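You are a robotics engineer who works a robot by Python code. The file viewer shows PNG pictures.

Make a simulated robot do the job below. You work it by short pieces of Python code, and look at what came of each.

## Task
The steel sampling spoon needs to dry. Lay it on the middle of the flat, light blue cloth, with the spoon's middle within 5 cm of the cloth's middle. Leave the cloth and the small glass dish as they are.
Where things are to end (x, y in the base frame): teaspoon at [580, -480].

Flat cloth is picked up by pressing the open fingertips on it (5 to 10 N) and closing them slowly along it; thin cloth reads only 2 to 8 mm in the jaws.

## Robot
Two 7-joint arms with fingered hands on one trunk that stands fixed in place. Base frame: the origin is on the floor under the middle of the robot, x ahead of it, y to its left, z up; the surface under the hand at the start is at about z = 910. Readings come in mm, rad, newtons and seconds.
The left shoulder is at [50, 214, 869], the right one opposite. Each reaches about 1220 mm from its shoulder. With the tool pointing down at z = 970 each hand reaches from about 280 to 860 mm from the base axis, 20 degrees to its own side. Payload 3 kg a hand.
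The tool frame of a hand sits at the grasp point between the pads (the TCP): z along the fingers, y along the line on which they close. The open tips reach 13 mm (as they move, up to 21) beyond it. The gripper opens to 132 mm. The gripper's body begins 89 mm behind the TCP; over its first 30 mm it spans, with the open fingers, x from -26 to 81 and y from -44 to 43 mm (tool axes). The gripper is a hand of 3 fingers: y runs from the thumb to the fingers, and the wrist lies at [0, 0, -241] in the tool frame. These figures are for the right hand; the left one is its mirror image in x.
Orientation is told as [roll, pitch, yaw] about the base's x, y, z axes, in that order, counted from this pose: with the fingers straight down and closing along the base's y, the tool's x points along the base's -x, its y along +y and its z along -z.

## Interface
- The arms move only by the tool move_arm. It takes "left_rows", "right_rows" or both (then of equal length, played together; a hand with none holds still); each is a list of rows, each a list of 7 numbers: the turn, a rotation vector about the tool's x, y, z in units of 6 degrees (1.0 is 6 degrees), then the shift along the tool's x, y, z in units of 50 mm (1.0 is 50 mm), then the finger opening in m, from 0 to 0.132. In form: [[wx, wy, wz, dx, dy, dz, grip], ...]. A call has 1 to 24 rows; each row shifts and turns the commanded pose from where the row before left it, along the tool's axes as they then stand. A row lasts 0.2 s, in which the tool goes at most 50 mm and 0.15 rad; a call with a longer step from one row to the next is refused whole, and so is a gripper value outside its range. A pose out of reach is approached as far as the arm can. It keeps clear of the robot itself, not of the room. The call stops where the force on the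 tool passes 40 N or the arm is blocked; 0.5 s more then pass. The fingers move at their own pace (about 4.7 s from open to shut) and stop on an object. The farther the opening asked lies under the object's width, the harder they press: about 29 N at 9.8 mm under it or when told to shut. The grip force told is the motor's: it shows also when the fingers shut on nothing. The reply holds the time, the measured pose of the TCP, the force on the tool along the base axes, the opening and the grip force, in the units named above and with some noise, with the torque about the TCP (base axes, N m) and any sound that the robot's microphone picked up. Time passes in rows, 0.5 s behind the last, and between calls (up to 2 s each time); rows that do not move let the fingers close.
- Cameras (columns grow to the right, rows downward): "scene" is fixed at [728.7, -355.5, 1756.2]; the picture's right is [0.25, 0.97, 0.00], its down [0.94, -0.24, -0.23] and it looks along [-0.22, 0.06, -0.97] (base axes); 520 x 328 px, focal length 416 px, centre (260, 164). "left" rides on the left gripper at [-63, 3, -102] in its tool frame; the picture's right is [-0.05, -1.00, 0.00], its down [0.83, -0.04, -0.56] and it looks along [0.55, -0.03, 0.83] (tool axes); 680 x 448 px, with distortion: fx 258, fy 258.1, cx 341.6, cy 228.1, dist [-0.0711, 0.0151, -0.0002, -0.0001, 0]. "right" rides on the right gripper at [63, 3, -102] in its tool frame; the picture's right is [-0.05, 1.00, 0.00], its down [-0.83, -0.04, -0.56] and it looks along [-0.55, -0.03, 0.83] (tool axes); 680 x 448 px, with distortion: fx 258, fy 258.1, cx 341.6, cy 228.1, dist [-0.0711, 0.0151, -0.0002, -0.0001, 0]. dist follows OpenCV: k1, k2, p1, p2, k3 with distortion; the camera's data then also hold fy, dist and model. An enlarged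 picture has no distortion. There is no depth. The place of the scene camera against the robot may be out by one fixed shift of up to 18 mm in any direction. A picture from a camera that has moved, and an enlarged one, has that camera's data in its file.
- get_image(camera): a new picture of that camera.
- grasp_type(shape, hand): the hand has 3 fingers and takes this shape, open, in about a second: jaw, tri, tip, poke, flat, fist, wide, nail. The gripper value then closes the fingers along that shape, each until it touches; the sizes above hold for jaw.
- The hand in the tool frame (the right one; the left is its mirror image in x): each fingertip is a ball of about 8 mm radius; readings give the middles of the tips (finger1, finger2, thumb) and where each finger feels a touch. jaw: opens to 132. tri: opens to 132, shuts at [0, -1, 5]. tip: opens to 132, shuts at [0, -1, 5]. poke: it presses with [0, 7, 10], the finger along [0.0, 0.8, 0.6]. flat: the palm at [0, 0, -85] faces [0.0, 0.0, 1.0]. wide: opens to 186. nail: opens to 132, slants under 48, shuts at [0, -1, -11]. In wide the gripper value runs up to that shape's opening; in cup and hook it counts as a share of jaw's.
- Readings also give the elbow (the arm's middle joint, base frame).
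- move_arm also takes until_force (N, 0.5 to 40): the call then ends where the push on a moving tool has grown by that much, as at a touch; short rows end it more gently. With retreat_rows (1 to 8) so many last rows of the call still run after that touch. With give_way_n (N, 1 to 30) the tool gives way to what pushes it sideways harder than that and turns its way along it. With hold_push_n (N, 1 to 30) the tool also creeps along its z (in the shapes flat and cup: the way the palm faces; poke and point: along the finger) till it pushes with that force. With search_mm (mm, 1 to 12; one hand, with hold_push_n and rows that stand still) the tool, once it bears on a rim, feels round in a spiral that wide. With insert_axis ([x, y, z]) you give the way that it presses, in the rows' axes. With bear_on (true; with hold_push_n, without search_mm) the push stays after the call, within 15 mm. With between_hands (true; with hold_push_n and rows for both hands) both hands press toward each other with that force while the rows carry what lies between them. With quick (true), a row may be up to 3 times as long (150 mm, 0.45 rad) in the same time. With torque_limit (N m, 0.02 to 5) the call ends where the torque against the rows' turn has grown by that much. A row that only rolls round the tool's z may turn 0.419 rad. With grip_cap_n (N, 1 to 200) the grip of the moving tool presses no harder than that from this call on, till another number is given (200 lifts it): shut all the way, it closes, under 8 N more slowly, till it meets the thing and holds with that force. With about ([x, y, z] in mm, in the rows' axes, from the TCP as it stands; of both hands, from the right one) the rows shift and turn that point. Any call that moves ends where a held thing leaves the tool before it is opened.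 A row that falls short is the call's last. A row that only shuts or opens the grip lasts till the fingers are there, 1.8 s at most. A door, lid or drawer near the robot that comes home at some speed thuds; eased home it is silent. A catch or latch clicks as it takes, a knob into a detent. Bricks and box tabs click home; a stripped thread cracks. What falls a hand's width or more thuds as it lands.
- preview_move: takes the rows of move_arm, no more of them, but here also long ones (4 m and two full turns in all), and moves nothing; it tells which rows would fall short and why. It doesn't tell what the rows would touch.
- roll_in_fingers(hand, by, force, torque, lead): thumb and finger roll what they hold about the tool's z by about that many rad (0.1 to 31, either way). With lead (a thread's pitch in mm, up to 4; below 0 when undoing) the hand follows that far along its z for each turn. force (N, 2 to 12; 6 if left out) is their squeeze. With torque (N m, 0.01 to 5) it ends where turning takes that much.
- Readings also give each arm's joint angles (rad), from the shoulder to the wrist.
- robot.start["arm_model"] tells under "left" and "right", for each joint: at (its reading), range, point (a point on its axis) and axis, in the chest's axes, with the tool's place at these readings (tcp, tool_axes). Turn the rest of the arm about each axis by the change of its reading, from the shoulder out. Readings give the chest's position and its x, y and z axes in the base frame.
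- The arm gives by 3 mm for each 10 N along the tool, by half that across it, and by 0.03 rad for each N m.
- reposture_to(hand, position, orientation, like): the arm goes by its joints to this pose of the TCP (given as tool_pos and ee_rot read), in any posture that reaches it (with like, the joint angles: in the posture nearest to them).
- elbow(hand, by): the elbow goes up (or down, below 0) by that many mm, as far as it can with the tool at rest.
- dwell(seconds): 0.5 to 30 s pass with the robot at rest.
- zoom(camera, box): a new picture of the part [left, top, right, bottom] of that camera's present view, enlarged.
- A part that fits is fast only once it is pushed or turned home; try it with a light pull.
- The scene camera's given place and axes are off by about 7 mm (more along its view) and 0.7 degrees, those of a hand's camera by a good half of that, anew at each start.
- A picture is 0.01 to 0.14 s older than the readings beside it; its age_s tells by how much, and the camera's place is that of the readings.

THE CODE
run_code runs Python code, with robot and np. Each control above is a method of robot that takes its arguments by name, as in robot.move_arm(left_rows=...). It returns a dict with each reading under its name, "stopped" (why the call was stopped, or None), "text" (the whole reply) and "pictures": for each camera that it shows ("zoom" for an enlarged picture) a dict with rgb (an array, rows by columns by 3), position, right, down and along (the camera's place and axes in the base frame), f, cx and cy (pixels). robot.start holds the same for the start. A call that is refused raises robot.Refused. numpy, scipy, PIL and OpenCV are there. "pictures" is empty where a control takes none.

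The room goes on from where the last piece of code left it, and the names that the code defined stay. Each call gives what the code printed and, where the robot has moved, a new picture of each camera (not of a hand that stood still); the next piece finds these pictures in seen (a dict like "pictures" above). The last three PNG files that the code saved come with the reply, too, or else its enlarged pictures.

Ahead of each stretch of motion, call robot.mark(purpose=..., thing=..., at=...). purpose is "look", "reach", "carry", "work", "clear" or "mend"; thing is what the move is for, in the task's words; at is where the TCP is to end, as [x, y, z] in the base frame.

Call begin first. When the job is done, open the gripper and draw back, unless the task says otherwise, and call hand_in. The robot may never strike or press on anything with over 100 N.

Request:
begin()

```text
The code runs in /workdir/runs/start0.
clock: 0.0
left_tool_pos: [532.4, -21.2, 1100.7]
left_ee_rot: [0.0, 0.0, -0.488]
left_force: [-0.1, -0.6, -0.2]
left_ft_torque: [-0.01, -0.01, 0.0]
left_opening: 132.0
left_grip_force: 0.0
left_shape: jaw
left_fingertips: [[-11.6, 74.2, 4.7], [12.4, 74.4, 5.6], [-0.5, -75.5, 4.1]]
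left_joint angles: [-0.384, 0.124, -0.047, 0.293, 0.089, 0.532, 1.504]
left_elbow: [308.0, 78.7, 1441.1]
right_tool_pos: [415.0, -473.9, 1179.5]
right_ee_rot: [-0.001, 0.002, -0.485]
right_force: [-0.2, -0.1, -0.3]
right_ft_torque: [0.02, -0.02, -0.01]
right_opening: 131.8
right_grip_force: 0.0
right_shape: jaw
right_fingertips: [[12.3, 74.2, 5.0], [-12.0, 73.5, 5.3], [-0.5, -75.2, 4.0]]
right_joint angles: [0.696, 0.049, -0.047, 0.309, 0.096, 0.585, -1.749]
right_elbow: [219.8, -318.2, 1490.2]
chest position: [-0.7, 0.9, 953.2]
chest axes: [[1.0, 0.0, 0.0], [0.0, 1.0, 0.0], [0.0, 0.0, 1.0]]
at 0 s; pictures: scene, right, left
```

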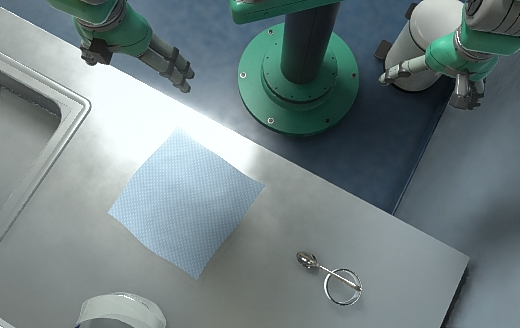

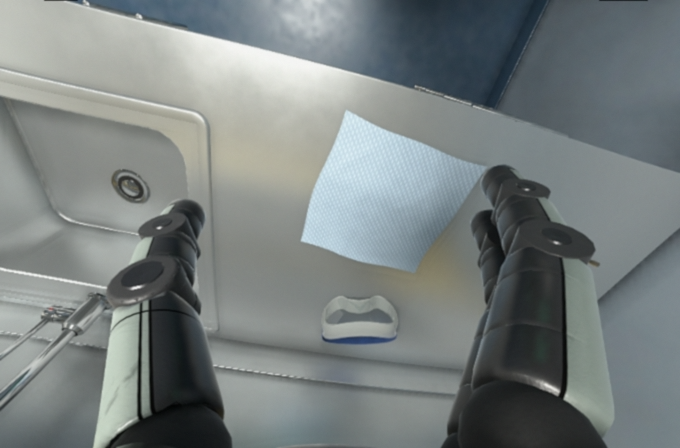

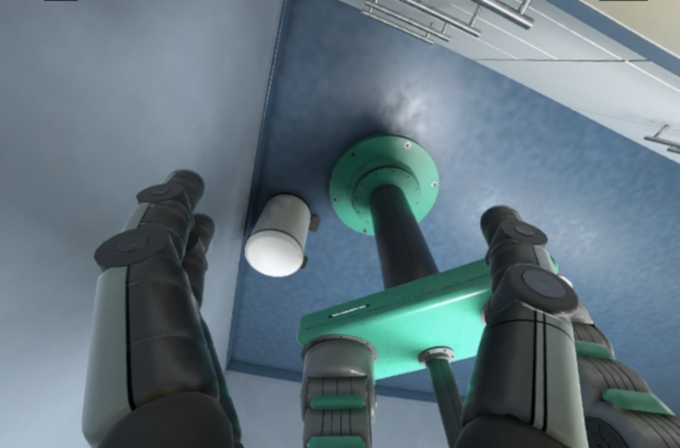

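```python
from PIL import Image
print(robot.start.keys())
for k,v in robot.start['pictures'].items():
    print(k,{a:b for a,b in v.items() if a!='rgb'})
z=robot.zoom(camera='scene',box=[285,238,375,313])
zs=z['pictures']['zoom']
print({a:b for a,b in zs.items() if a!='rgb'},zs['rgb'].shape)
z2=robot.zoom(camera='scene',box=[90,110,290,290])
zc=z2['pictures']['zoom']
print({a:b for a,b in zc.items() if a!='rgb'},zc['rgb'].shape)
print(robot.start['arm_model'])
```

```text
dict_keys(['stopped', 'text', 'clock', 'left_tool_pos', 'left_ee_rot', 'left_force', 'left_ft_torque', 'left_opening', 'left_grip_force', 'left_shape', 'left_fingertips', 'left_joint angles', 'left_elbow', 'right_tool_pos', 'right_ee_rot', 'right_force', 'right_ft_torque', 'right_opening', 'right_grip_force', 'right_shape', 'right_fingertips', 'right_joint angles', 'right_elbow', 'chest position', 'chest axes', 'pictures', 'arm_model'])
scene {'position': array([ 728.7, -355.5, 1756.2]), 'right': array([0.2509, 0.968 , 0.    ]), 'down': array([ 0.9431, -0.2444, -0.2252]), 'along': array([-0.218 ,  0.0565, -0.9743]), 'f': 416.1, 'cx': 260.0, 'cy': 164.0, 'age_s': 0.034}
right {'position': array([ 362.6, -442.3, 1280.6]), 'right': array([0.5138, 0.858 , 0.0018]), 'down': array([ 0.7128, -0.4281,  0.5555]), 'along': array([ 0.4774, -0.2841, -0.8315]), 'f': 258.0, 'cx': 341.6, 'cy': 228.1, 'fy': 258.1, 'dist': array([-0.0711,  0.0151, -0.0002, -0.0001,  0.    ]), 'model': 'radial', 'age_s': 0.02}
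left {'position': array([ 589.4,  -48.2, 1202.8]), 'right': array([-4.21e-01, -9.07e-01,  8.00e-04]), 'down': array([-0.7542,  0.3506,  0.5552]), 'along': array([-0.5038,  0.2332, -0.8317]), 'f': 258.0, 'cx': 341.6, 'cy': 228.1, 'fy': 258.1, 'dist': array([-0.0711,  0.0151, -0.0002, -0.0001,  0.    ]), 'model': 'radial', 'age_s': 0.032}
{'position': array([ 728.7, -355.5, 1756.2]), 'right': array([0.2509, 0.968 , 0.    ]), 'down': array([ 0.9431, -0.2444, -0.2252]), 'along': array([-0.218 ,  0.0565, -0.9743]), 'f': 1819.9, 'cx': -46.1, 'cy': -323.6, 'age_s': 0.034} (328, 520, 3)
{'position': array([ 728.7, -355.5, 1756.2]), 'right': array([0.2509, 0.968 , 0.    ]), 'down': array([ 0.9431, -0.2444, -0.2252]), 'along': array([-0.218 ,  0.0565, -0.9743]), 'f': 758.3, 'cx': 387.6, 'cy': 98.4, 'age_s': 0.034} (328, 520, 3)
{'left': {'at': [-0.38345, 0.12339, -0.04782, 0.29269, 0.08901, 0.53285, 1.5043], 'range': [[-2.46091, 2.46091], [-0.41888, 0.64577], [-0.62832, 0.62832], [-0.29671, 0.64577], [-2.86234, 2.86234], [-0.68068, 0.68068], [-3.00197, 3.00197]], 'point': [[50.0, 213.8, -85.0], [75.8, 203.3, 148.6], [125.3, 179.5, 289.8], [308.3, 78.9, 486.8], [377.4, 48.0, 488.9], [532.8, -21.5, 388.8], [532.9, -21.5, 328.8]], 'axis': [[0.0, 0.0, 1.0], [1.1223, 2.7821, 0.0], [-1.7291, 0.6975, 0.7237], [1.6176, 3.641, 0.3555], [-0.9125, 0.4081, -0.0279], [1.2249, 2.7386, 0.0002], [-0.0002, 0.0001, 1.0]], 'slides': [False, False, False, False, False, False, False], 'tcp': [532.9, -21.5, 147.4], 'tool_axes': [[-0.8837, 0.468, -0.0002], [0.468, 0.8837, 0.0001], [0.0002, -0.0001, -1.0]]}, 'right': {'at': [0.69691, 0.04922, -0.0473, 0.3091, 0.09529, 0.58538, -1.74917], 'range': [[-2.46091, 2.46091], [-0.41888, 0.64577], [-0.62832, 0.62832], [-0.29671, 0.64577], [-2.86234, 2.86234], [-0.68068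, 0.68068], [-3.00197, 3.00197]], 'point': [[50.0, -213.7, -85.0], [58.6, -220.9, 151.1], [78.0, -232.5, 300.8], [218.8, -318.9, 533.3], [277.4, -364.9, 547.3], [415.8, -473.5, 466.7], [415.8, -473.6, 406.7]], 'axis': [[0.0, 0.0, -1.0], [1.9257, 2.3004, 0.0], [1.5169, -1.2698, -0.2943], [2.5134, 3.0891, -0.3741], [0.7732, -0.6068, 0.1844], [1.8521, 2.36, -0.0002], [0.0, -0.0001, -1.0]], 'slides': [False, False, False, False, False, False, False], 'tcp': [415.8, -473.6, 225.4], 'tool_axes': [[-0.8838, 0.468, 0.0], [0.468, 0.8838, -0.0001], [0.0, -0.0001, -1.0]]}}
at 0 s; pictures: 002_zoom.png, 003_zoom.png
```

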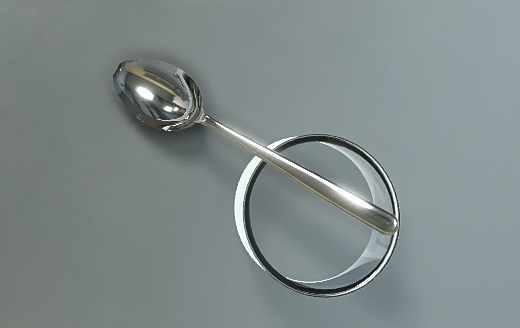

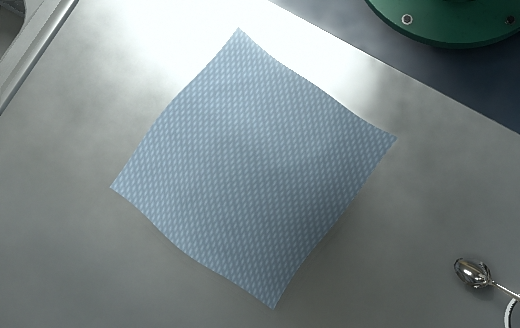

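```python
import cv2
def ray(c,u,v):
    if 'dist' in c and c['dist'] is not None:
        K=np.array([[c['f'],0,c['cx']],[0,c.get('fy',c['f']),c['cy']],[0,0,1]])
        p=cv2.undistortPointsIter(np.array([[[u,v]]],float),K,np.array(c['dist']),None,None,(3,100,1e-9))[0,0]
    else:
        p=[(u-c['cx'])/c['f'],(v-c['cy'])/c['f']]
    d=c['right']*p[0]+c['down']*p[1]+c['along']
    return np.array(c['position']),d/np.linalg.norm(d)
def onz(c,u,v,z):
    o,d=ray(c,u,v); return o+d*(z-o[2])/d[2]
def proj(c,P):
    q=np.array(P)-c['position']; x=q@c['right']/(q@c['along']); y=q@c['down']/(q@c['along'])
    if 'dist' in c and c['dist'] is not None:
        k1,k2,p1,p2,k3=c['dist']; r2=x*x+y*y; s=1+k1*r2+k2*r2*r2+k3*r2**3
        x,y=x*s+2*p1*x*y+p2*(r2+2*x*x),y*s+p1*(r2+2*y*y)+2*p2*x*y
    return np.array([c['cx']+c['f']*x,c['cy']+c.get('fy',c['f'])*y])
def tri(rs):
    A=np.zeros((3,3));b=np.zeros(3)
    for o,d in rs:
        M=np.eye(3)-np.outer(d,d);A+=M;b+=M@o
    P=np.linalg.solve(A,b)
    return P,[np.linalg.norm(np.cross(P-o,d)) for o,d in rs]
np.set_printoptions(precision=1,suppress=True)
S=robot.start['pictures']
cs=[(239,28),(396,138),(275,309),(110,187)]
cr=[(346,110),(486,166),(415,272),(301,240)]
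for a,b in zip(cs,cr):
    print(onz(zc,*a,910),onz(S['right'],*b,910),tri([ray(zc,*a),ray(S['right'],*b)]))
print(np.mean([onz(zc,*a,910) for a in cs],0))
for n,p in dict(tip=(116,70),neck=(203,118),rim=(268,155),end=(397,226),dish=(321,215),dishL=(243,215),dishR=(400,215)).items():
    print(n,onz(zs,*p,910),onz(zs,*p,940))
z=robot.zoom(camera='right',box=[540,220,660,300])
zr=z['pictures']['zoom']
z=robot.zoom(camera='scene',box=[290,245,372,308])
zs2=z['pictures']['zoom']
Image.fromarray(zs2['rgb']).resize((1300,820),Image.LANCZOS).save('a.png')
Image.fromarray(zr['rgb']).save('b.png')
Image.fromarray(S['scene']['rgb']).resize((1300,820),Image.LANCZOS).save('c.png')
```

```text
[ 413.9 -453.6  910. ] [ 415.5 -466.3  910. ] (array([ 414.6, -459.9,  910.9]), [np.float64(6.379371569831644), np.float64(6.3793715698317275)])
[ 586.3 -308.8  910. ] [ 591.1 -321.9  910. ] (array([ 588.8, -315.4,  910.9]), [np.float64(6.9507927981844), np.float64(6.950792798184503)])
[ 734.1 -482.1  910. ] [ 738.9 -498.4  910. ] (array([ 734.1, -489.7,  913.5]), [np.float64(8.080129394684512), np.float64(8.0801293946845)])
[ 559.9 -631.6  910. ] [ 560.  -644.2  910. ] (array([ 558.6, -636.2,  913.4]), [np.float64(5.664664956856851), np.float64(5.664664956857043)])
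[ 573.5 -469.   910. ]
tip [ 735.6 -281.2  910. ] [ 735.3 -283.8  940. ]
neck [ 765.9 -248.8  910. ] [ 764.5 -252.6  940. ]
rim [ 788.7 -225.1  910. ] [ 786.6 -229.7  940. ]
end [ 832.5 -178.2  910. ] [ 828.9 -184.5  940. ]
dish [ 819.5 -209.6  910. ] [ 816.3 -214.8  940. ]
dishL [ 810.8 -243.4  910. ] [ 807.9 -247.3  940. ]
dishR [ 828.4 -175.5  910. ] [ 824.8 -181.9  940. ]
at 0 s; pictures: a.png, b.png, c.png
```

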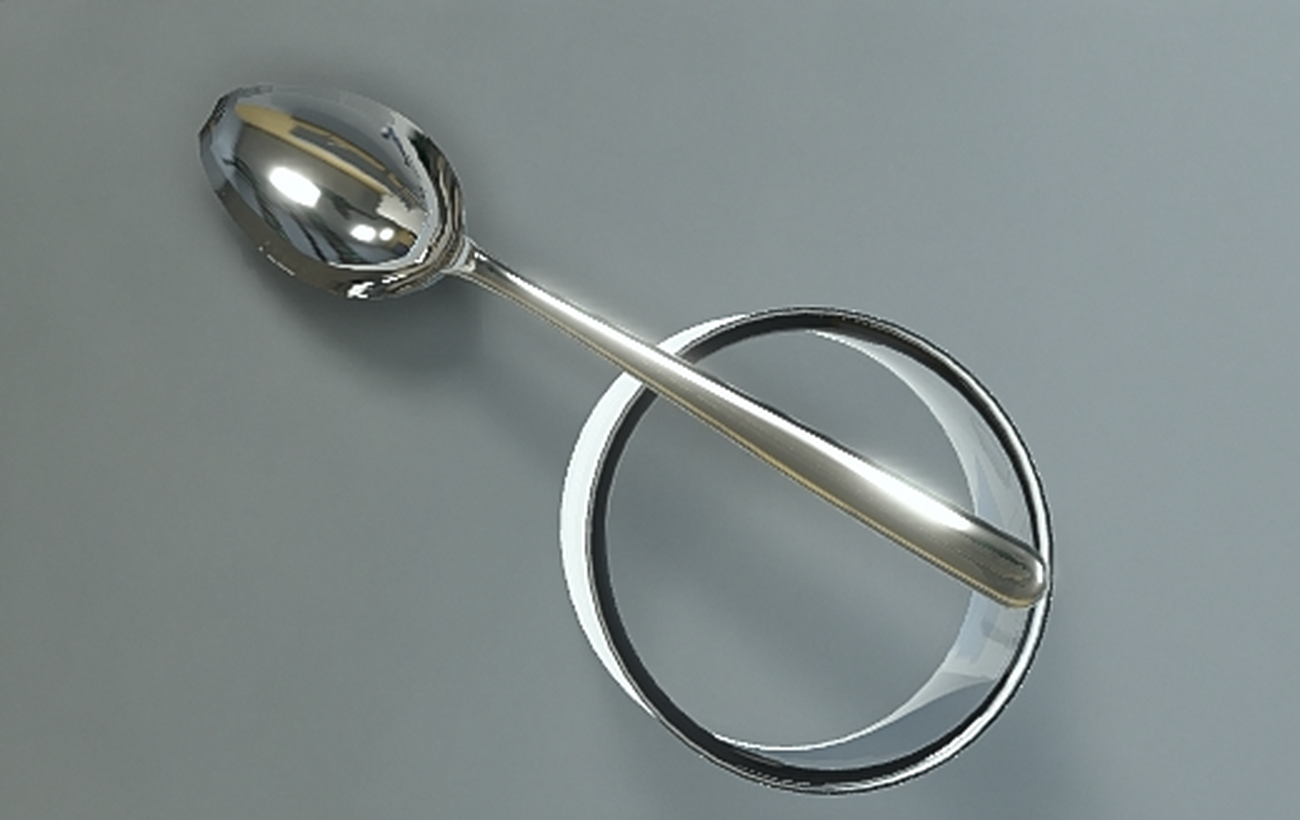

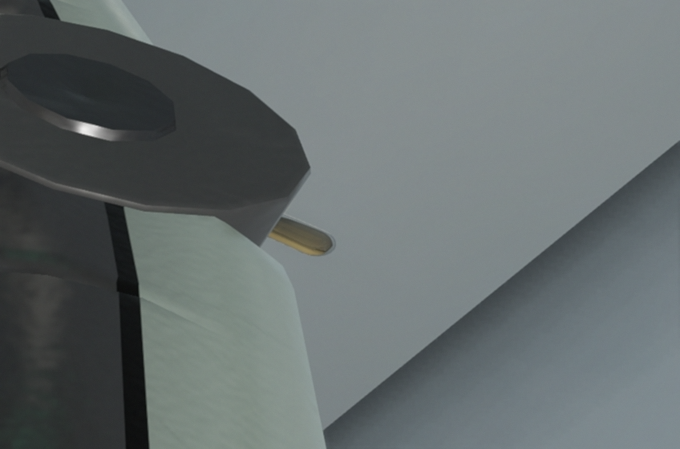

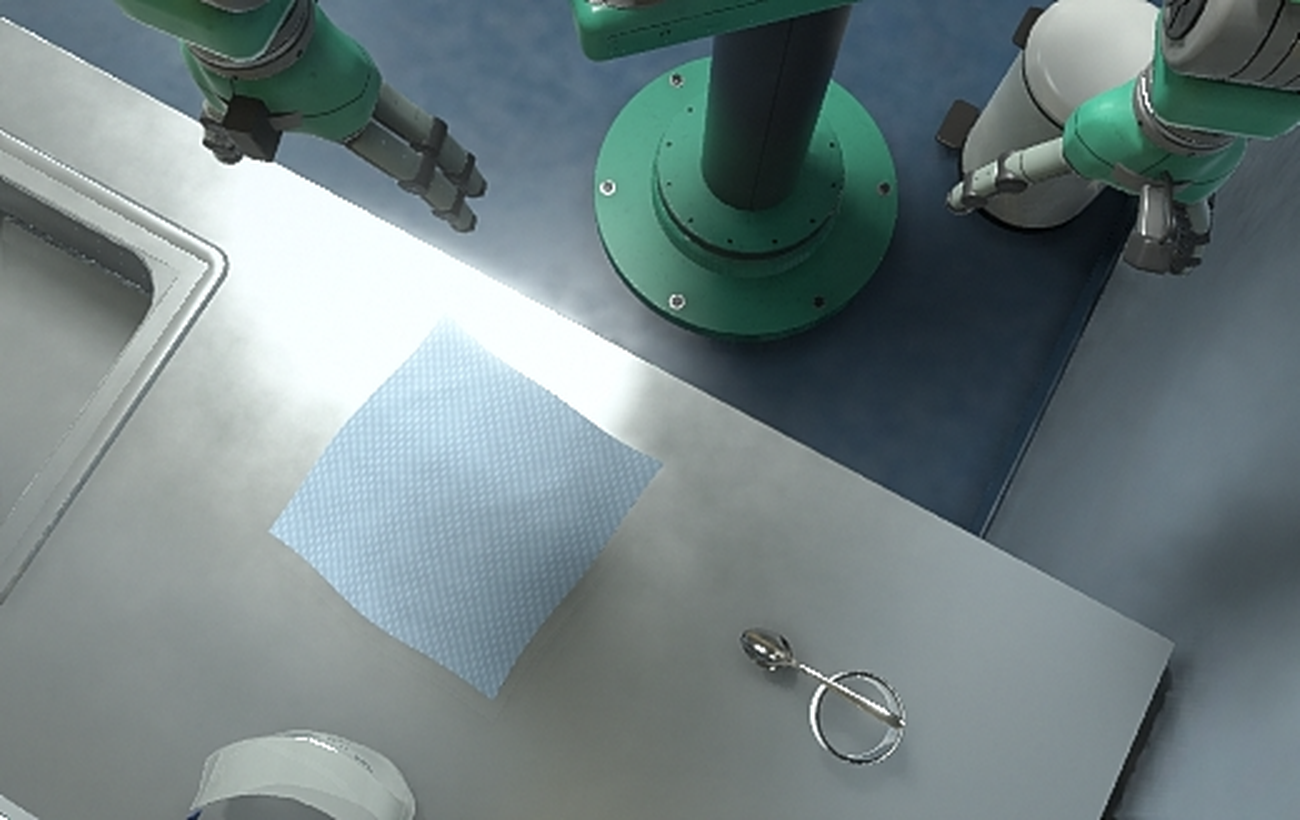

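```python
from scipy.spatial.transform import Rotation as Rot
print({a:b for a,b in zr.items() if a!='rgb'})
for sh in ([0,0,0],[3,-13.5,0],[6.5,-11,0]):
    o,d=ray(zs2,1044/2.5,588/2.5)
    print(sh,tri([(o+sh,d),ray(zr,333,246)]))
for n,p in dict(tip=(207,113),neck=(472,256),rim=(660,368),end=(1044,588),dish=(820,551),dishL=(586,551),dishR=(1053,551)).items():
    print(n,onz(zs2,p[0]/2.5,p[1]/2.5,915),onz(zs2,p[0]/2.5,p[1]/2.5,940))
R0=np.diag([-1.,1,-1])
def Rof(e): return Rot.from_euler('xyz',e).as_matrix()@R0
print(np.round(Rof(robot.start['right_ee_rot']),3).tolist())
```

```text
{'position': array([ 362.6, -442.3, 1280.6]), 'right': array([0.5, 0.9, 0. ]), 'down': array([ 0.7, -0.4,  0.6]), 'along': array([ 0.5, -0.3, -0.8]), 'f': 1254.6, 'cx': -1005.0, 'cy': 55.1, 'age_s': 0.02}
[0, 0, 0] (array([ 828.5, -200.2,  973.6]), [np.float64(8.728083792718529), np.float64(8.728083792718534)])
[3, -13.5, 0] (array([ 829.2, -207.3,  973.8]), [np.float64(1.972563574274458), np.float64(1.9725635742743275)])
[6.5, -11, 0] (array([ 833.2, -204.7,  971.1]), [np.float64(2.488993407093629), np.float64(2.488993407093455)])
tip [ 734.9 -281.6  915. ] [ 734.7 -283.8  940. ]
neck [ 765.3 -248.6  915. ] [ 764.2 -251.8  940. ]
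rim [ 788.  -225.8  915. ] [ 786.3 -229.7  940. ]
end [ 832.8 -179.6  915. ] [ 829.7 -184.8  940. ]
dish [ 819.4 -210.4  915. ] [ 816.7 -214.7  940. ]
dishL [ 810.6 -244.1  915. ] [ 808.2 -247.5  940. ]
dishR [ 828.1 -176.7  915. ] [ 825.1 -182.   940. ]
[[-0.885, 0.466, -0.002], [0.466, 0.885, 0.0], [0.002, -0.001, -1.0]]
at 0 s; pictures: none, as the robot has not moved
```

```python
def smooth(n):
    # trapezoid-like speed profile with soft ends
    t=(np.arange(n)+.5)/n
    v=np.minimum(1,np.minimum(t,1-t)/0.28); v=np.sin(v*np.pi/2)
    return np.cumsum(v)/v.sum()
def rows_of(p,R,poses):
    out=[]
    for q,Q,g in poses:
        w=Rot.from_matrix(R.T@Q).as_rotvec()/np.radians(6); d=R.T@(np.array(q)-p)/50
        out.append([*map(float,w),*map(float,d),float(g)]); p,R=np.array(q),Q
    return out
def line(p,R,q,Q,n,g,prof=None):
    w=Rot.from_matrix(R.T@Q).as_rotvec()
    return [(p+(np.array(q)-p)*s,R@Rot.from_rotvec(w*s).as_matrix(),g) for s in (smooth(n) if prof is None else prof)]
def frame(head,slope):
    h=np.array([np.cos(head)*np.cos(slope),np.sin(head)*np.cos(slope),np.sin(slope)])
    x=-h; y=np.array([-np.sin(head),np.cos(head),0]); return np.c_[x,y,np.cross(x,y)]
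def pose(r): return np.array(r['right_tool_pos'],float),Rof(r['right_ee_rot'])
p0,Ra=pose(robot.start)
G=np.array([808,-226,958.]); RG=frame(np.radians(43.5),np.radians(25))
pre=G-85*RG[:,2]
rows=rows_of(p0,Ra,line(p0,Ra,pre,RG,16,0.05))
print(pre,np.round(RG,2).tolist())
print(robot.preview_move(right_rows=rows+rows_of(pre,RG,[(G,RG,.03),(G+[0,0,70],RG,.0),([600,-460,990],frame(np.radians(20),0.1),0),([600,-460,925],frame(np.radians(20),0.1),0)]))['text'])
```

```text
[ 781.9 -250.7 1035. ] [[-0.66, -0.69, 0.31], [-0.62, 0.73, 0.29], [-0.42, 0.0, -0.91]]
every row is in reach
right fingertips at the last pose, as now bent (base frame): [[566.0, -394.0, 919.0], [588.0, -386.0, 921.0], [628.0, -530.0, 921.0]]
at 0 s; pictures: scene
```

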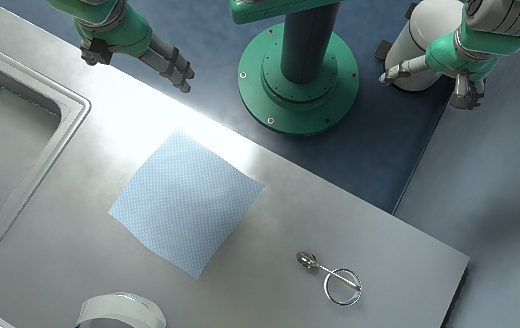

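```python
robot.mark(purpose='reach',thing='steel sampling spoon',at=G.tolist())
r=robot.move_arm(right_rows=rows)
print(r['text'])
cp,cR=pre.copy(),RG.copy()
```

```text
clock: 3.7
left_tool_pos: [532.5, -21.2, 1100.7]
left_ee_rot: [0.0, 0.0, -0.488]
left_force: [0.3, 0.9, -0.1]
left_ft_torque: [-0.01, 0.01, 0.0]
left_opening: 132.0
left_grip_force: 0.0
left_shape: jaw
left_fingertips: [[-11.6, 74.2, 4.7], [12.4, 74.4, 5.6], [-0.5, -75.5, 4.1]]
left_joint angles: [-0.384, 0.124, -0.047, 0.293, 0.089, 0.532, 1.504]
left_elbow: [308.0, 78.7, 1441.1]
right_tool_pos: [782.0, -252.7, 1035.0]
right_ee_rot: [0.001, -0.436, 0.755]
right_force: [-0.3, 0.2, 0.7]
right_ft_torque: [0.0, 0.01, -0.01]
right_opening: 48.4
right_grip_force: 0.0
right_shape: jaw
right_fingertips: [[11.8, 32.3, 4.0], [-11.7, 31.7, 4.7], [-0.9, -33.7, 4.2]]
right_joint angles: [0.101, 0.243, 0.077, 0.22, 0.255, 0.428, -2.587]
right_elbow: [451.9, -304.8, 1347.6]
right joints allow a turn about the tool's z of: [5.585, -0.349]
chest position: [-0.7, 0.9, 953.2]
chest axes: [[1.0, 0.0, 0.0], [0.0, 1.0, 0.0], [0.0, 0.0, 1.0]]
at 4 s; pictures: scene, right
```

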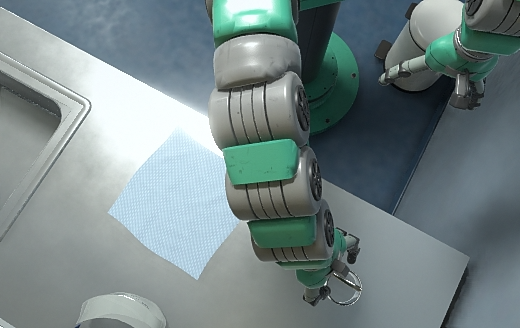

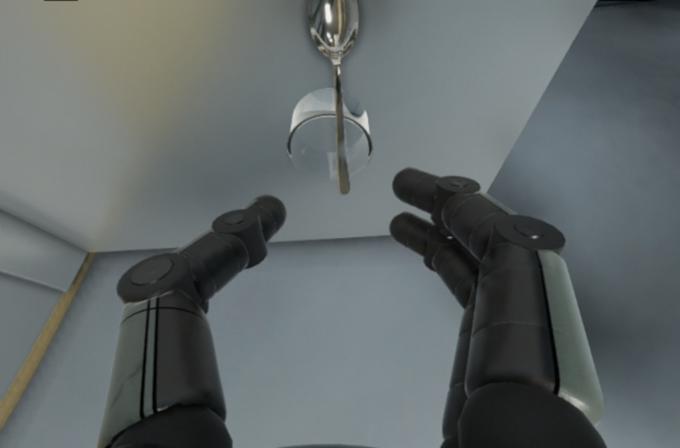

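```python
H1=seen['right']; S1=seen['scene']
z=robot.zoom(camera='right',box=[250,20,420,205]); h1=z['pictures']['zoom']
print({a:b for a,b in h1.items() if a!='rgb'})
Image.fromarray(h1['rgb']).resize((1360,896),Image.LANCZOS).save('a.png')
z=robot.zoom(camera='scene',box=[285,225,385,315]); s1=z['pictures']['zoom']
Image.fromarray(s1['rgb']).resize((1300,820),Image.LANCZOS).save('b.png')
p1,R1=pose(r)
for t in r['right_fingertips']:
    P=p1+R1@np.array(t); print(P,proj(H1,P),proj(s1,P)*2.5)
```

```text
{'position': array([ 709.6, -317.2, 1100.8]), 'right': array([-0.7,  0.8,  0. ]), 'down': array([0.4, 0.3, 0.9]), 'along': array([ 0.6,  0.6, -0.5]), 'f': 592.0, 'cx': 356.0, 'cy': 501.9, 'age_s': 0.044}
[ 753.3 -235.4 1026.4] [413.7 184.3] [618.5 286. ]
[ 769.4 -221.  1035.7] [407.4 227.7] [726.6 352.2]
[ 807.  -275.5 1031.5] [271.2 215.6] [497.8 633.2]
at 4 s; pictures: a.png, b.png
```

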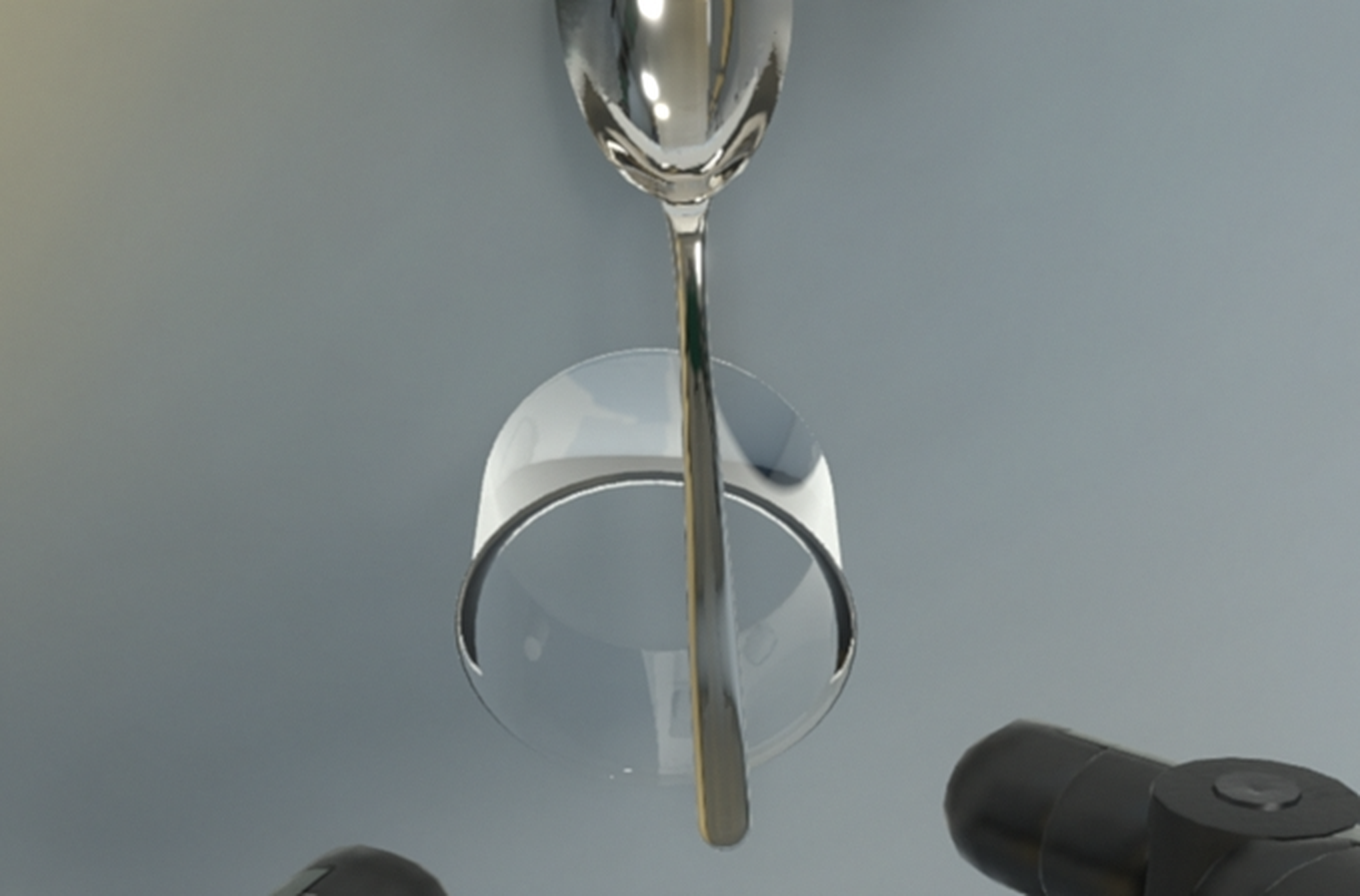

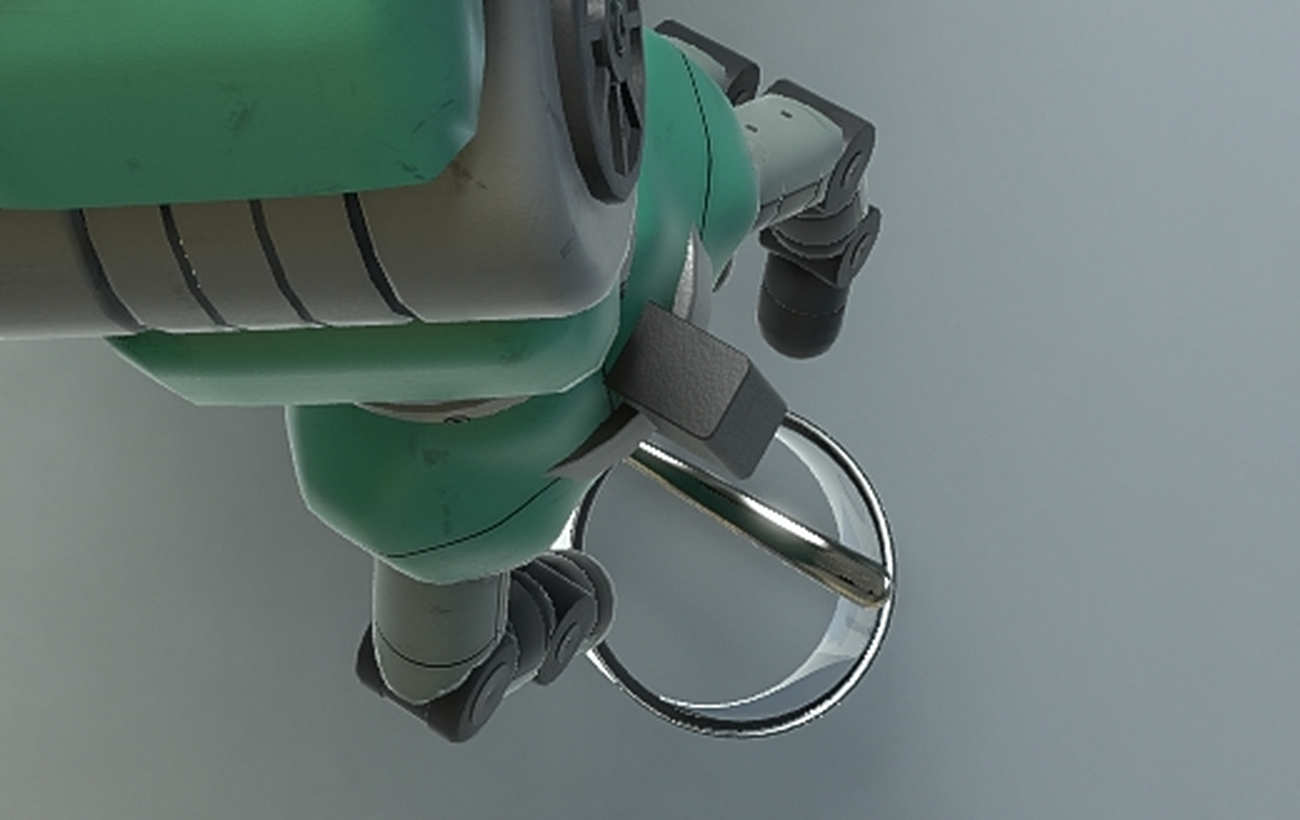

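```python
tips=[p1+R1@np.array(t) for t in r['right_fingertips']]
shs=[tips[1]-onz(s1,800/2.5,316/2.5,tips[1][2]),tips[2]-onz(s1,570/2.5,597/2.5,tips[2][2])]
print(shs); sh=np.mean(shs,0)
def both(a,b):
    o,d=ray(zs2,a[0]/2.5,a[1]/2.5); o2,d2=ray(h1,b[0]/2,b[1]/2); o2=o2+1.1*h1['right']
    P,e=tri([(o+sh,d),(o2,d2)]); Ph=o2+d2*((P-o2)@d2)
    return P,Ph,e[0]
pts={}
for n,(a,b) in dict(end=((1044,588),(724,849)),neck=((462,251),(686,203)),rim=((657,366),(703,472))).items():
    P,Ph,e=both(a,b); pts[n]=Ph; print(n,P,Ph,round(e,1),'tool',R1.T@(Ph-p1))
# dish
rim_h=[(455,625),(857,640),(660,468),(625,775),(520,510),(790,512),(500,722),(812,724)]
def circ(P):
    P=np.array(P)[:,:2]; A=np.c_[2*P,np.ones(len(P))]; s=np.linalg.lstsq(A,(P**2).sum(1),rcond=None)[0]; return s[:2],np.sqrt(s[2]+s[:2]@s[:2])
for zz in (935,940,945,950):
    print(zz,circ([onz(h1,u/2,v/2,zz) for u,v in rim_h]),circ([onz(zs2,u/2.5,v/2.5,zz)+sh for u,v in [(586,535),(1053,565),(810,307),(835,794)]]))
print('base',circ([onz(h1,u/2,v/2,910) for u,v in [(660,348),(560,378),(492,450),(760,380),(824,455)]]))
d=pts['end']-pts['rim']; print(np.degrees(np.arctan2(d[1],d[0])),np.degrees(np.arctan2(d[2],np.hypot(*d[:2]))),np.linalg.norm(d))
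d=pts['end']-pts['neck']; print(np.degrees(np.arctan2(d[1],d[0])),np.degrees(np.arctan2(d[2],np.hypot(*d[:2]))),np.linalg.norm(d))
print(tri([ray(zr,333,246),ray(h1,362,424.5)]))
```

```text
[array([  2.8, -15.1,   0. ]), array([  2.8, -14.6,   0. ])]
end [ 828.9 -206.2  970.2] [ 829.  -206.3  970.2] 0.2 tool [-32.5   1.5  86.6]
neck [ 765.9 -267.   936. ] [ 765.7 -266.6  936.1] 0.4 tool [61.2  1.  80.6]
rim [ 788.1 -245.5  946.3] [ 787.9 -245.3  946.3] 0.4 tool [29.   1.3 84.4]
935 (array([ 826. , -224.8]), np.float64(35.411700407916506)) (array([ 819.6, -228.6]), np.float64(34.02344845264084))
940 (array([ 822.5, -227.6]), np.float64(34.34379629428862)) (array([ 819.1, -229.5]), np.float64(33.81629155753178))
945 (array([ 819. , -230.4]), np.float64(33.275892180663284)) (array([ 818.5, -230.3]), np.float64(33.60913466242156))
950 (array([ 815.5, -233.2]), np.float64(32.20798806703894)) (array([ 818. , -231.2]), np.float64(33.40197776730667))
base (array([ 820.1, -228.9]), np.float64(32.285565638932205))
43.45523767488063 22.904265544421694 61.486008652068115
43.59770074348203 21.337534472001245 93.87225682154448
(array([ 823.3, -212.7,  977.5]), [np.float64(0.4607563263852321), np.float64(0.4607563263852652)])
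at 4 s; pictures: none, as the robot has not moved
```

```python
G=p1+R1@np.array([-9,2.1,81.0])
for t in ([12,20,4.5],[12,12,4.5],[-12,20,4.5],[0,-21,4.2]):
    P=G+R1@np.array(t); rr=np.hypot(P[0]-819,P[1]+230.3); print(P,round(np.hypot(rr-32.3,P[2]-944)-1.2-8,1))
robot.mark(purpose='reach',thing='steel sampling spoon',at=G.tolist())
r=robot.move_arm(right_rows=rows_of(p1,R1,line(p1,R1,G,R1,8,0.025)))
def show(r):
    print('stopped',r['stopped']); print('\n'.join(l for l in r['text'].split('\n') if not l.startswith(('left','chest'))))
show(r)
p2,R2=pose(r)
z=robot.zoom(camera='right',box=[240,90,440,310]); h2=z['pictures']['zoom']
Image.fromarray(h2['rgb']).resize((1360,896),Image.LANCZOS).save('a.png')
for n,P in pts.items(): print(n,proj(h2,P)*2,R2.T@(P-p2))
```

```text
[ 791.1 -213.7  956.3] 3.1
[ 796.6 -219.5  956.2] 5.1
[ 806.9 -198.8  966.4] 13.2
[ 827.  -236.1  961.6] 19.2
stopped None
clock: 5.6
right_tool_pos: [812.8, -221.4, 965.9]
right_ee_rot: [0.001, -0.436, 0.753]
right_force: [0.0, 0.0, 0.0]
right_ft_torque: [-0.06, 0.01, -0.02]
right_opening: 24.6
right_grip_force: 0.0
right_shape: jaw
right_fingertips: [[12.0, 20.1, 5.2], [-12.7, 19.6, 5.0], [0.3, -21.7, 4.1]]
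right_touch: [[15.5, 20.4, 13.9], -, -]
right_joint angles: [0.059, 0.278, 0.07, 0.227, 0.278, 0.382, -2.585]
right_elbow: [487.4, -285.0, 1303.6]
right joints allow a turn about the tool's z of: [5.585, -0.349]
end [696.9 642.8] [-21.9  -0.1   5.4]
neck [ 634. -258.] [71.8 -0.7 -0.5]
rim [665.5 163.9] [39.6 -0.4  3.2]
at 6 s; pictures: scene, right, a.png
```

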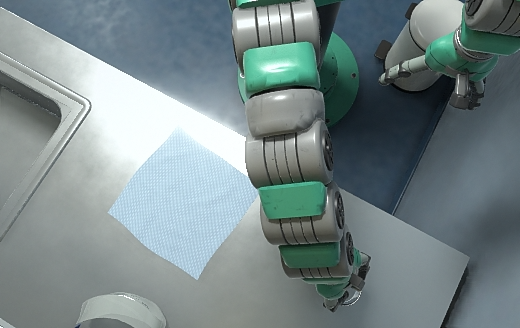

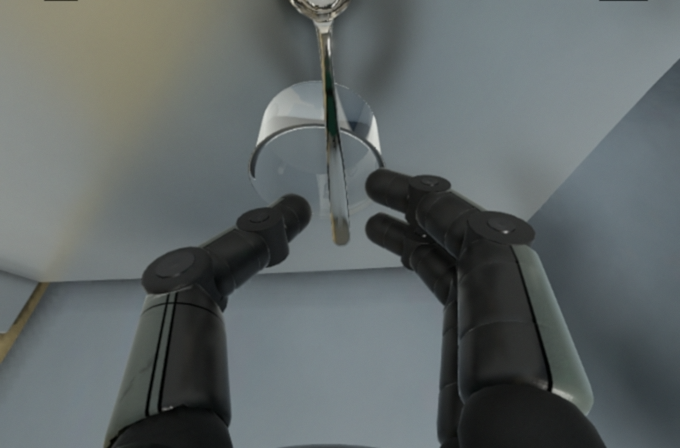

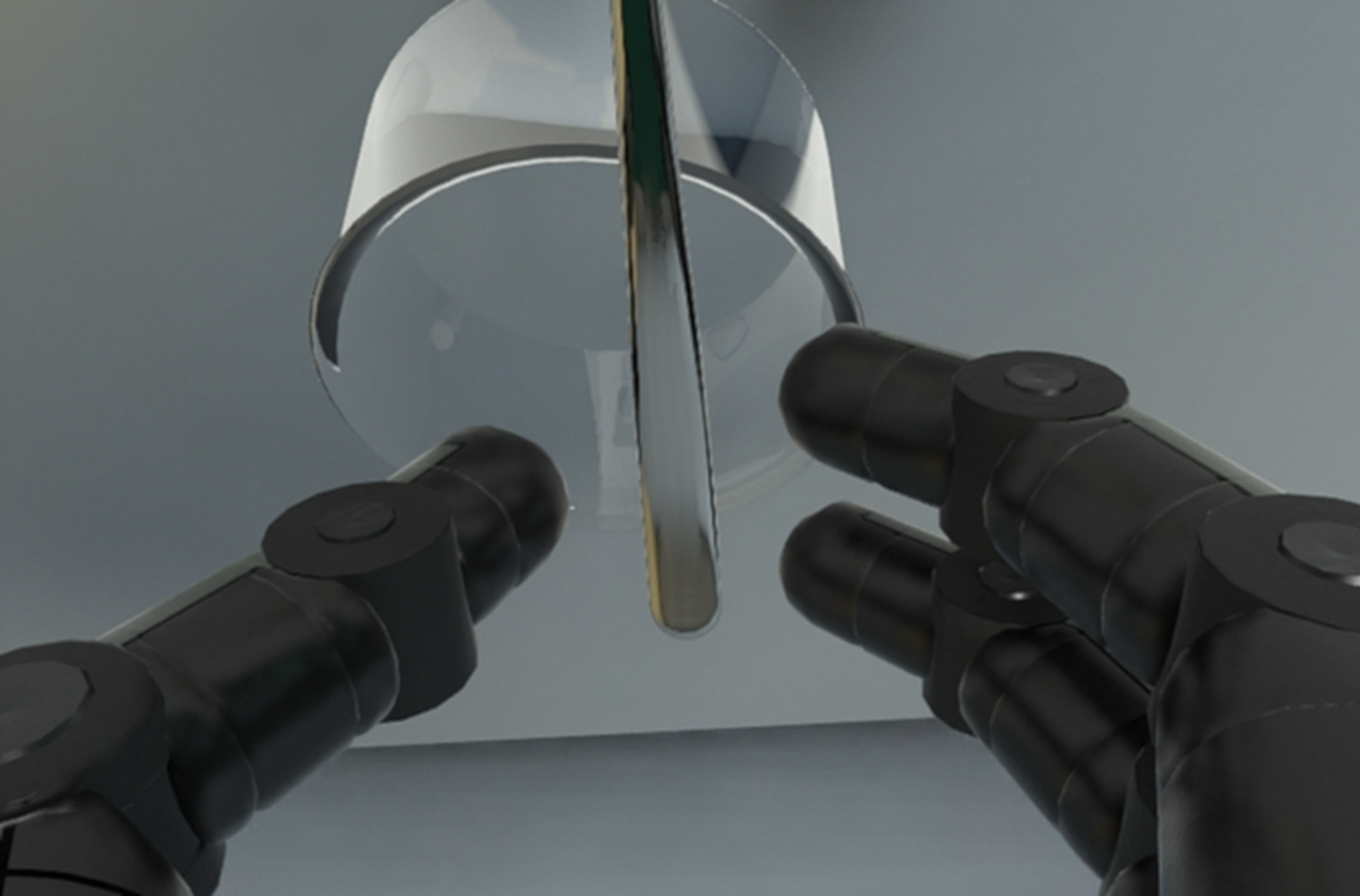

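```python
H2=seen['right']
for n,a,b in [('end',ray(h1,362,425),ray(h2,686/2,637/2)),('rim',ray(h1,703/2,472/2),ray(h2,648/2,147/2)),('neck',ray(h1,343,101.5),ray(H2,323,21))]:
    P,e=tri([a,b]); print(n,P,e[0],R2.T@(P-p2))
o,d=ray(zs2,1044/2.5,588/2.5); P,e=tri([(o+sh,d),ray(h2,343,318.5)]); print(P,e,R2.T@(P-p2))
for t in r['right_fingertips']:
    print(proj(h2,p2+R2@np.array(t))*2)
print(R2.T@(h2['position']-p2), h2['f'])
print(p2+R2@np.array([15.5,20.4,13.9]))
for zz in (944,946,948):
    print(zz,circ([onz(h2,u/2,v/2,zz) for u,v in [(309,325),(342,235),(450,165),(590,143),(740,177),(843,268),(350,425)]]))
```

```text
end [ 832.6 -204.7  967.4] 0.20114979398763125 [-24.   -1.4   9.6]
rim [ 796.3 -239.9  931.1] 0.7249739135257515 [37.1 -2.2 21.1]
neck [ 759.9 -273.1  954.8] 0.056360800213960636 [ 71.7  -1.5 -21.2]
[ 829.4 -206.6  969.3] [np.float64(0.928785043619812), np.float64(0.928785043619777)] [-21.6  -0.6   6.3]
[859.4 402.7]
[847.6 581.6]
[509.7 512.2]
[  62.5    2.7 -102.8] 513.4
[ 792.9 -212.1  946.8]
944 (array([ 819.5, -230.8]), np.float64(34.37303585941029))
946 (array([ 817.7, -232.1]), np.float64(33.59799559196759))
948 (array([ 815.8, -233.4]), np.float64(32.82295532450172))
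at 6 s; pictures: none, as the robot has not moved
```

```python
robot.mark(purpose='reach',thing='steel sampling spoon',at=p2.tolist())
r=robot.move_arm(right_rows=[[0,0,0,0,0,0,0.0]],grip_cap_n=10)
show(r)
p3,R3=pose(r)
z=robot.zoom(camera='right',box=[240,90,440,310]); h3=z['pictures']['zoom']
Image.fromarray(h3['rgb']).resize((1360,896),Image.LANCZOS).save('a.png')
```

```text
stopped None
clock: 7.1
right_tool_pos: [812.6, -221.5, 966.1]
right_ee_rot: [0.001, -0.436, 0.753]
right_force: [0.4, 0.1, 0.2]
right_mean force: [-0.15, 0.06, 0.3]
right_ft_torque: [0.0, 0.01, -0.02]
right_opening: 0.3
right_grip_force: 6.8
right_shape: jaw
right_fingertips: [[12.1, 3.7, 3.6], [-11.1, 3.7, 4.6], [0.4, -4.6, 2.5]]
right_joint angles: [0.059, 0.278, 0.07, 0.227, 0.278, 0.38, -2.585]
right_elbow: [490.9, -282.7, 1305.8]
right joints allow a turn about the tool's z of: [5.585, -0.349]
at 7 s; pictures: scene, right, a.png
```

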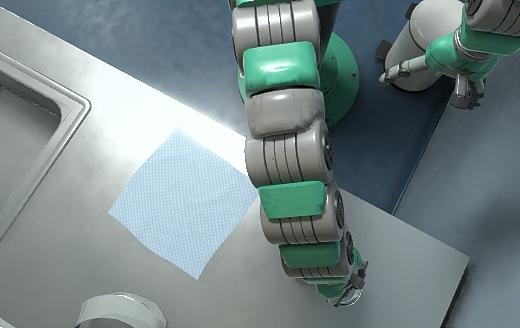

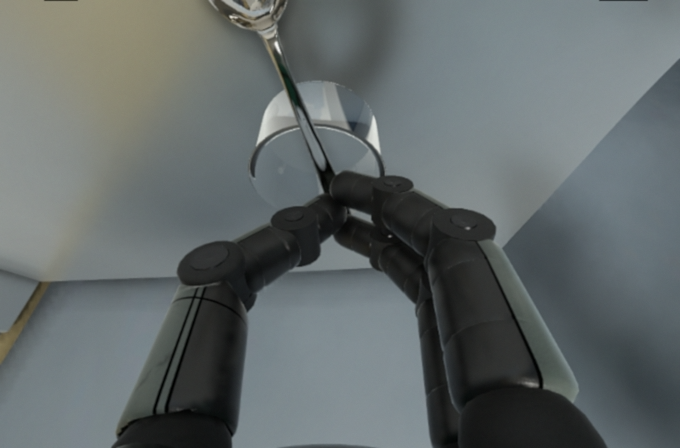

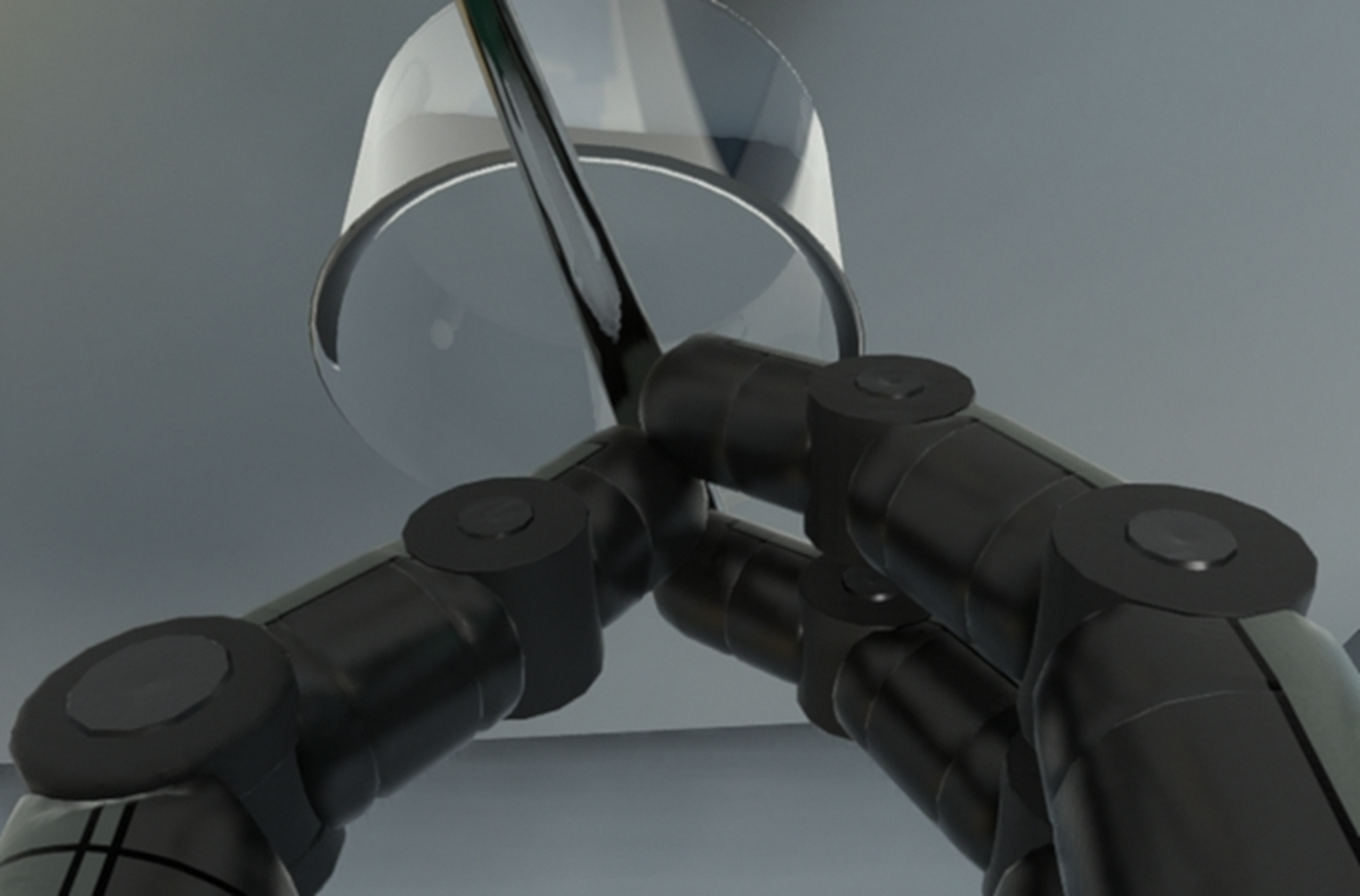

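```python
H3=seen['right']
z=robot.zoom(camera='right',box=[190,0,400,140]); h3b=z['pictures']['zoom']
Image.fromarray(h3b['rgb']).resize((1360,896),Image.LANCZOS).save('a.png')
z=robot.zoom(camera='right',box=[295,165,385,255]); h3c=z['pictures']['zoom']
Image.fromarray((255*(h3c['rgb']/255.)**0.6).astype('uint8')).resize((1360,896),Image.LANCZOS).save('b.png')
z=robot.zoom(camera='scene',box=[285,235,385,325]); s3=z['pictures']['zoom']
Image.fromarray(s3['rgb']).resize((1300,820),Image.LANCZOS).save('c.png')
```

```text
at 7 s; pictures: a.png, b.png, c.png
```

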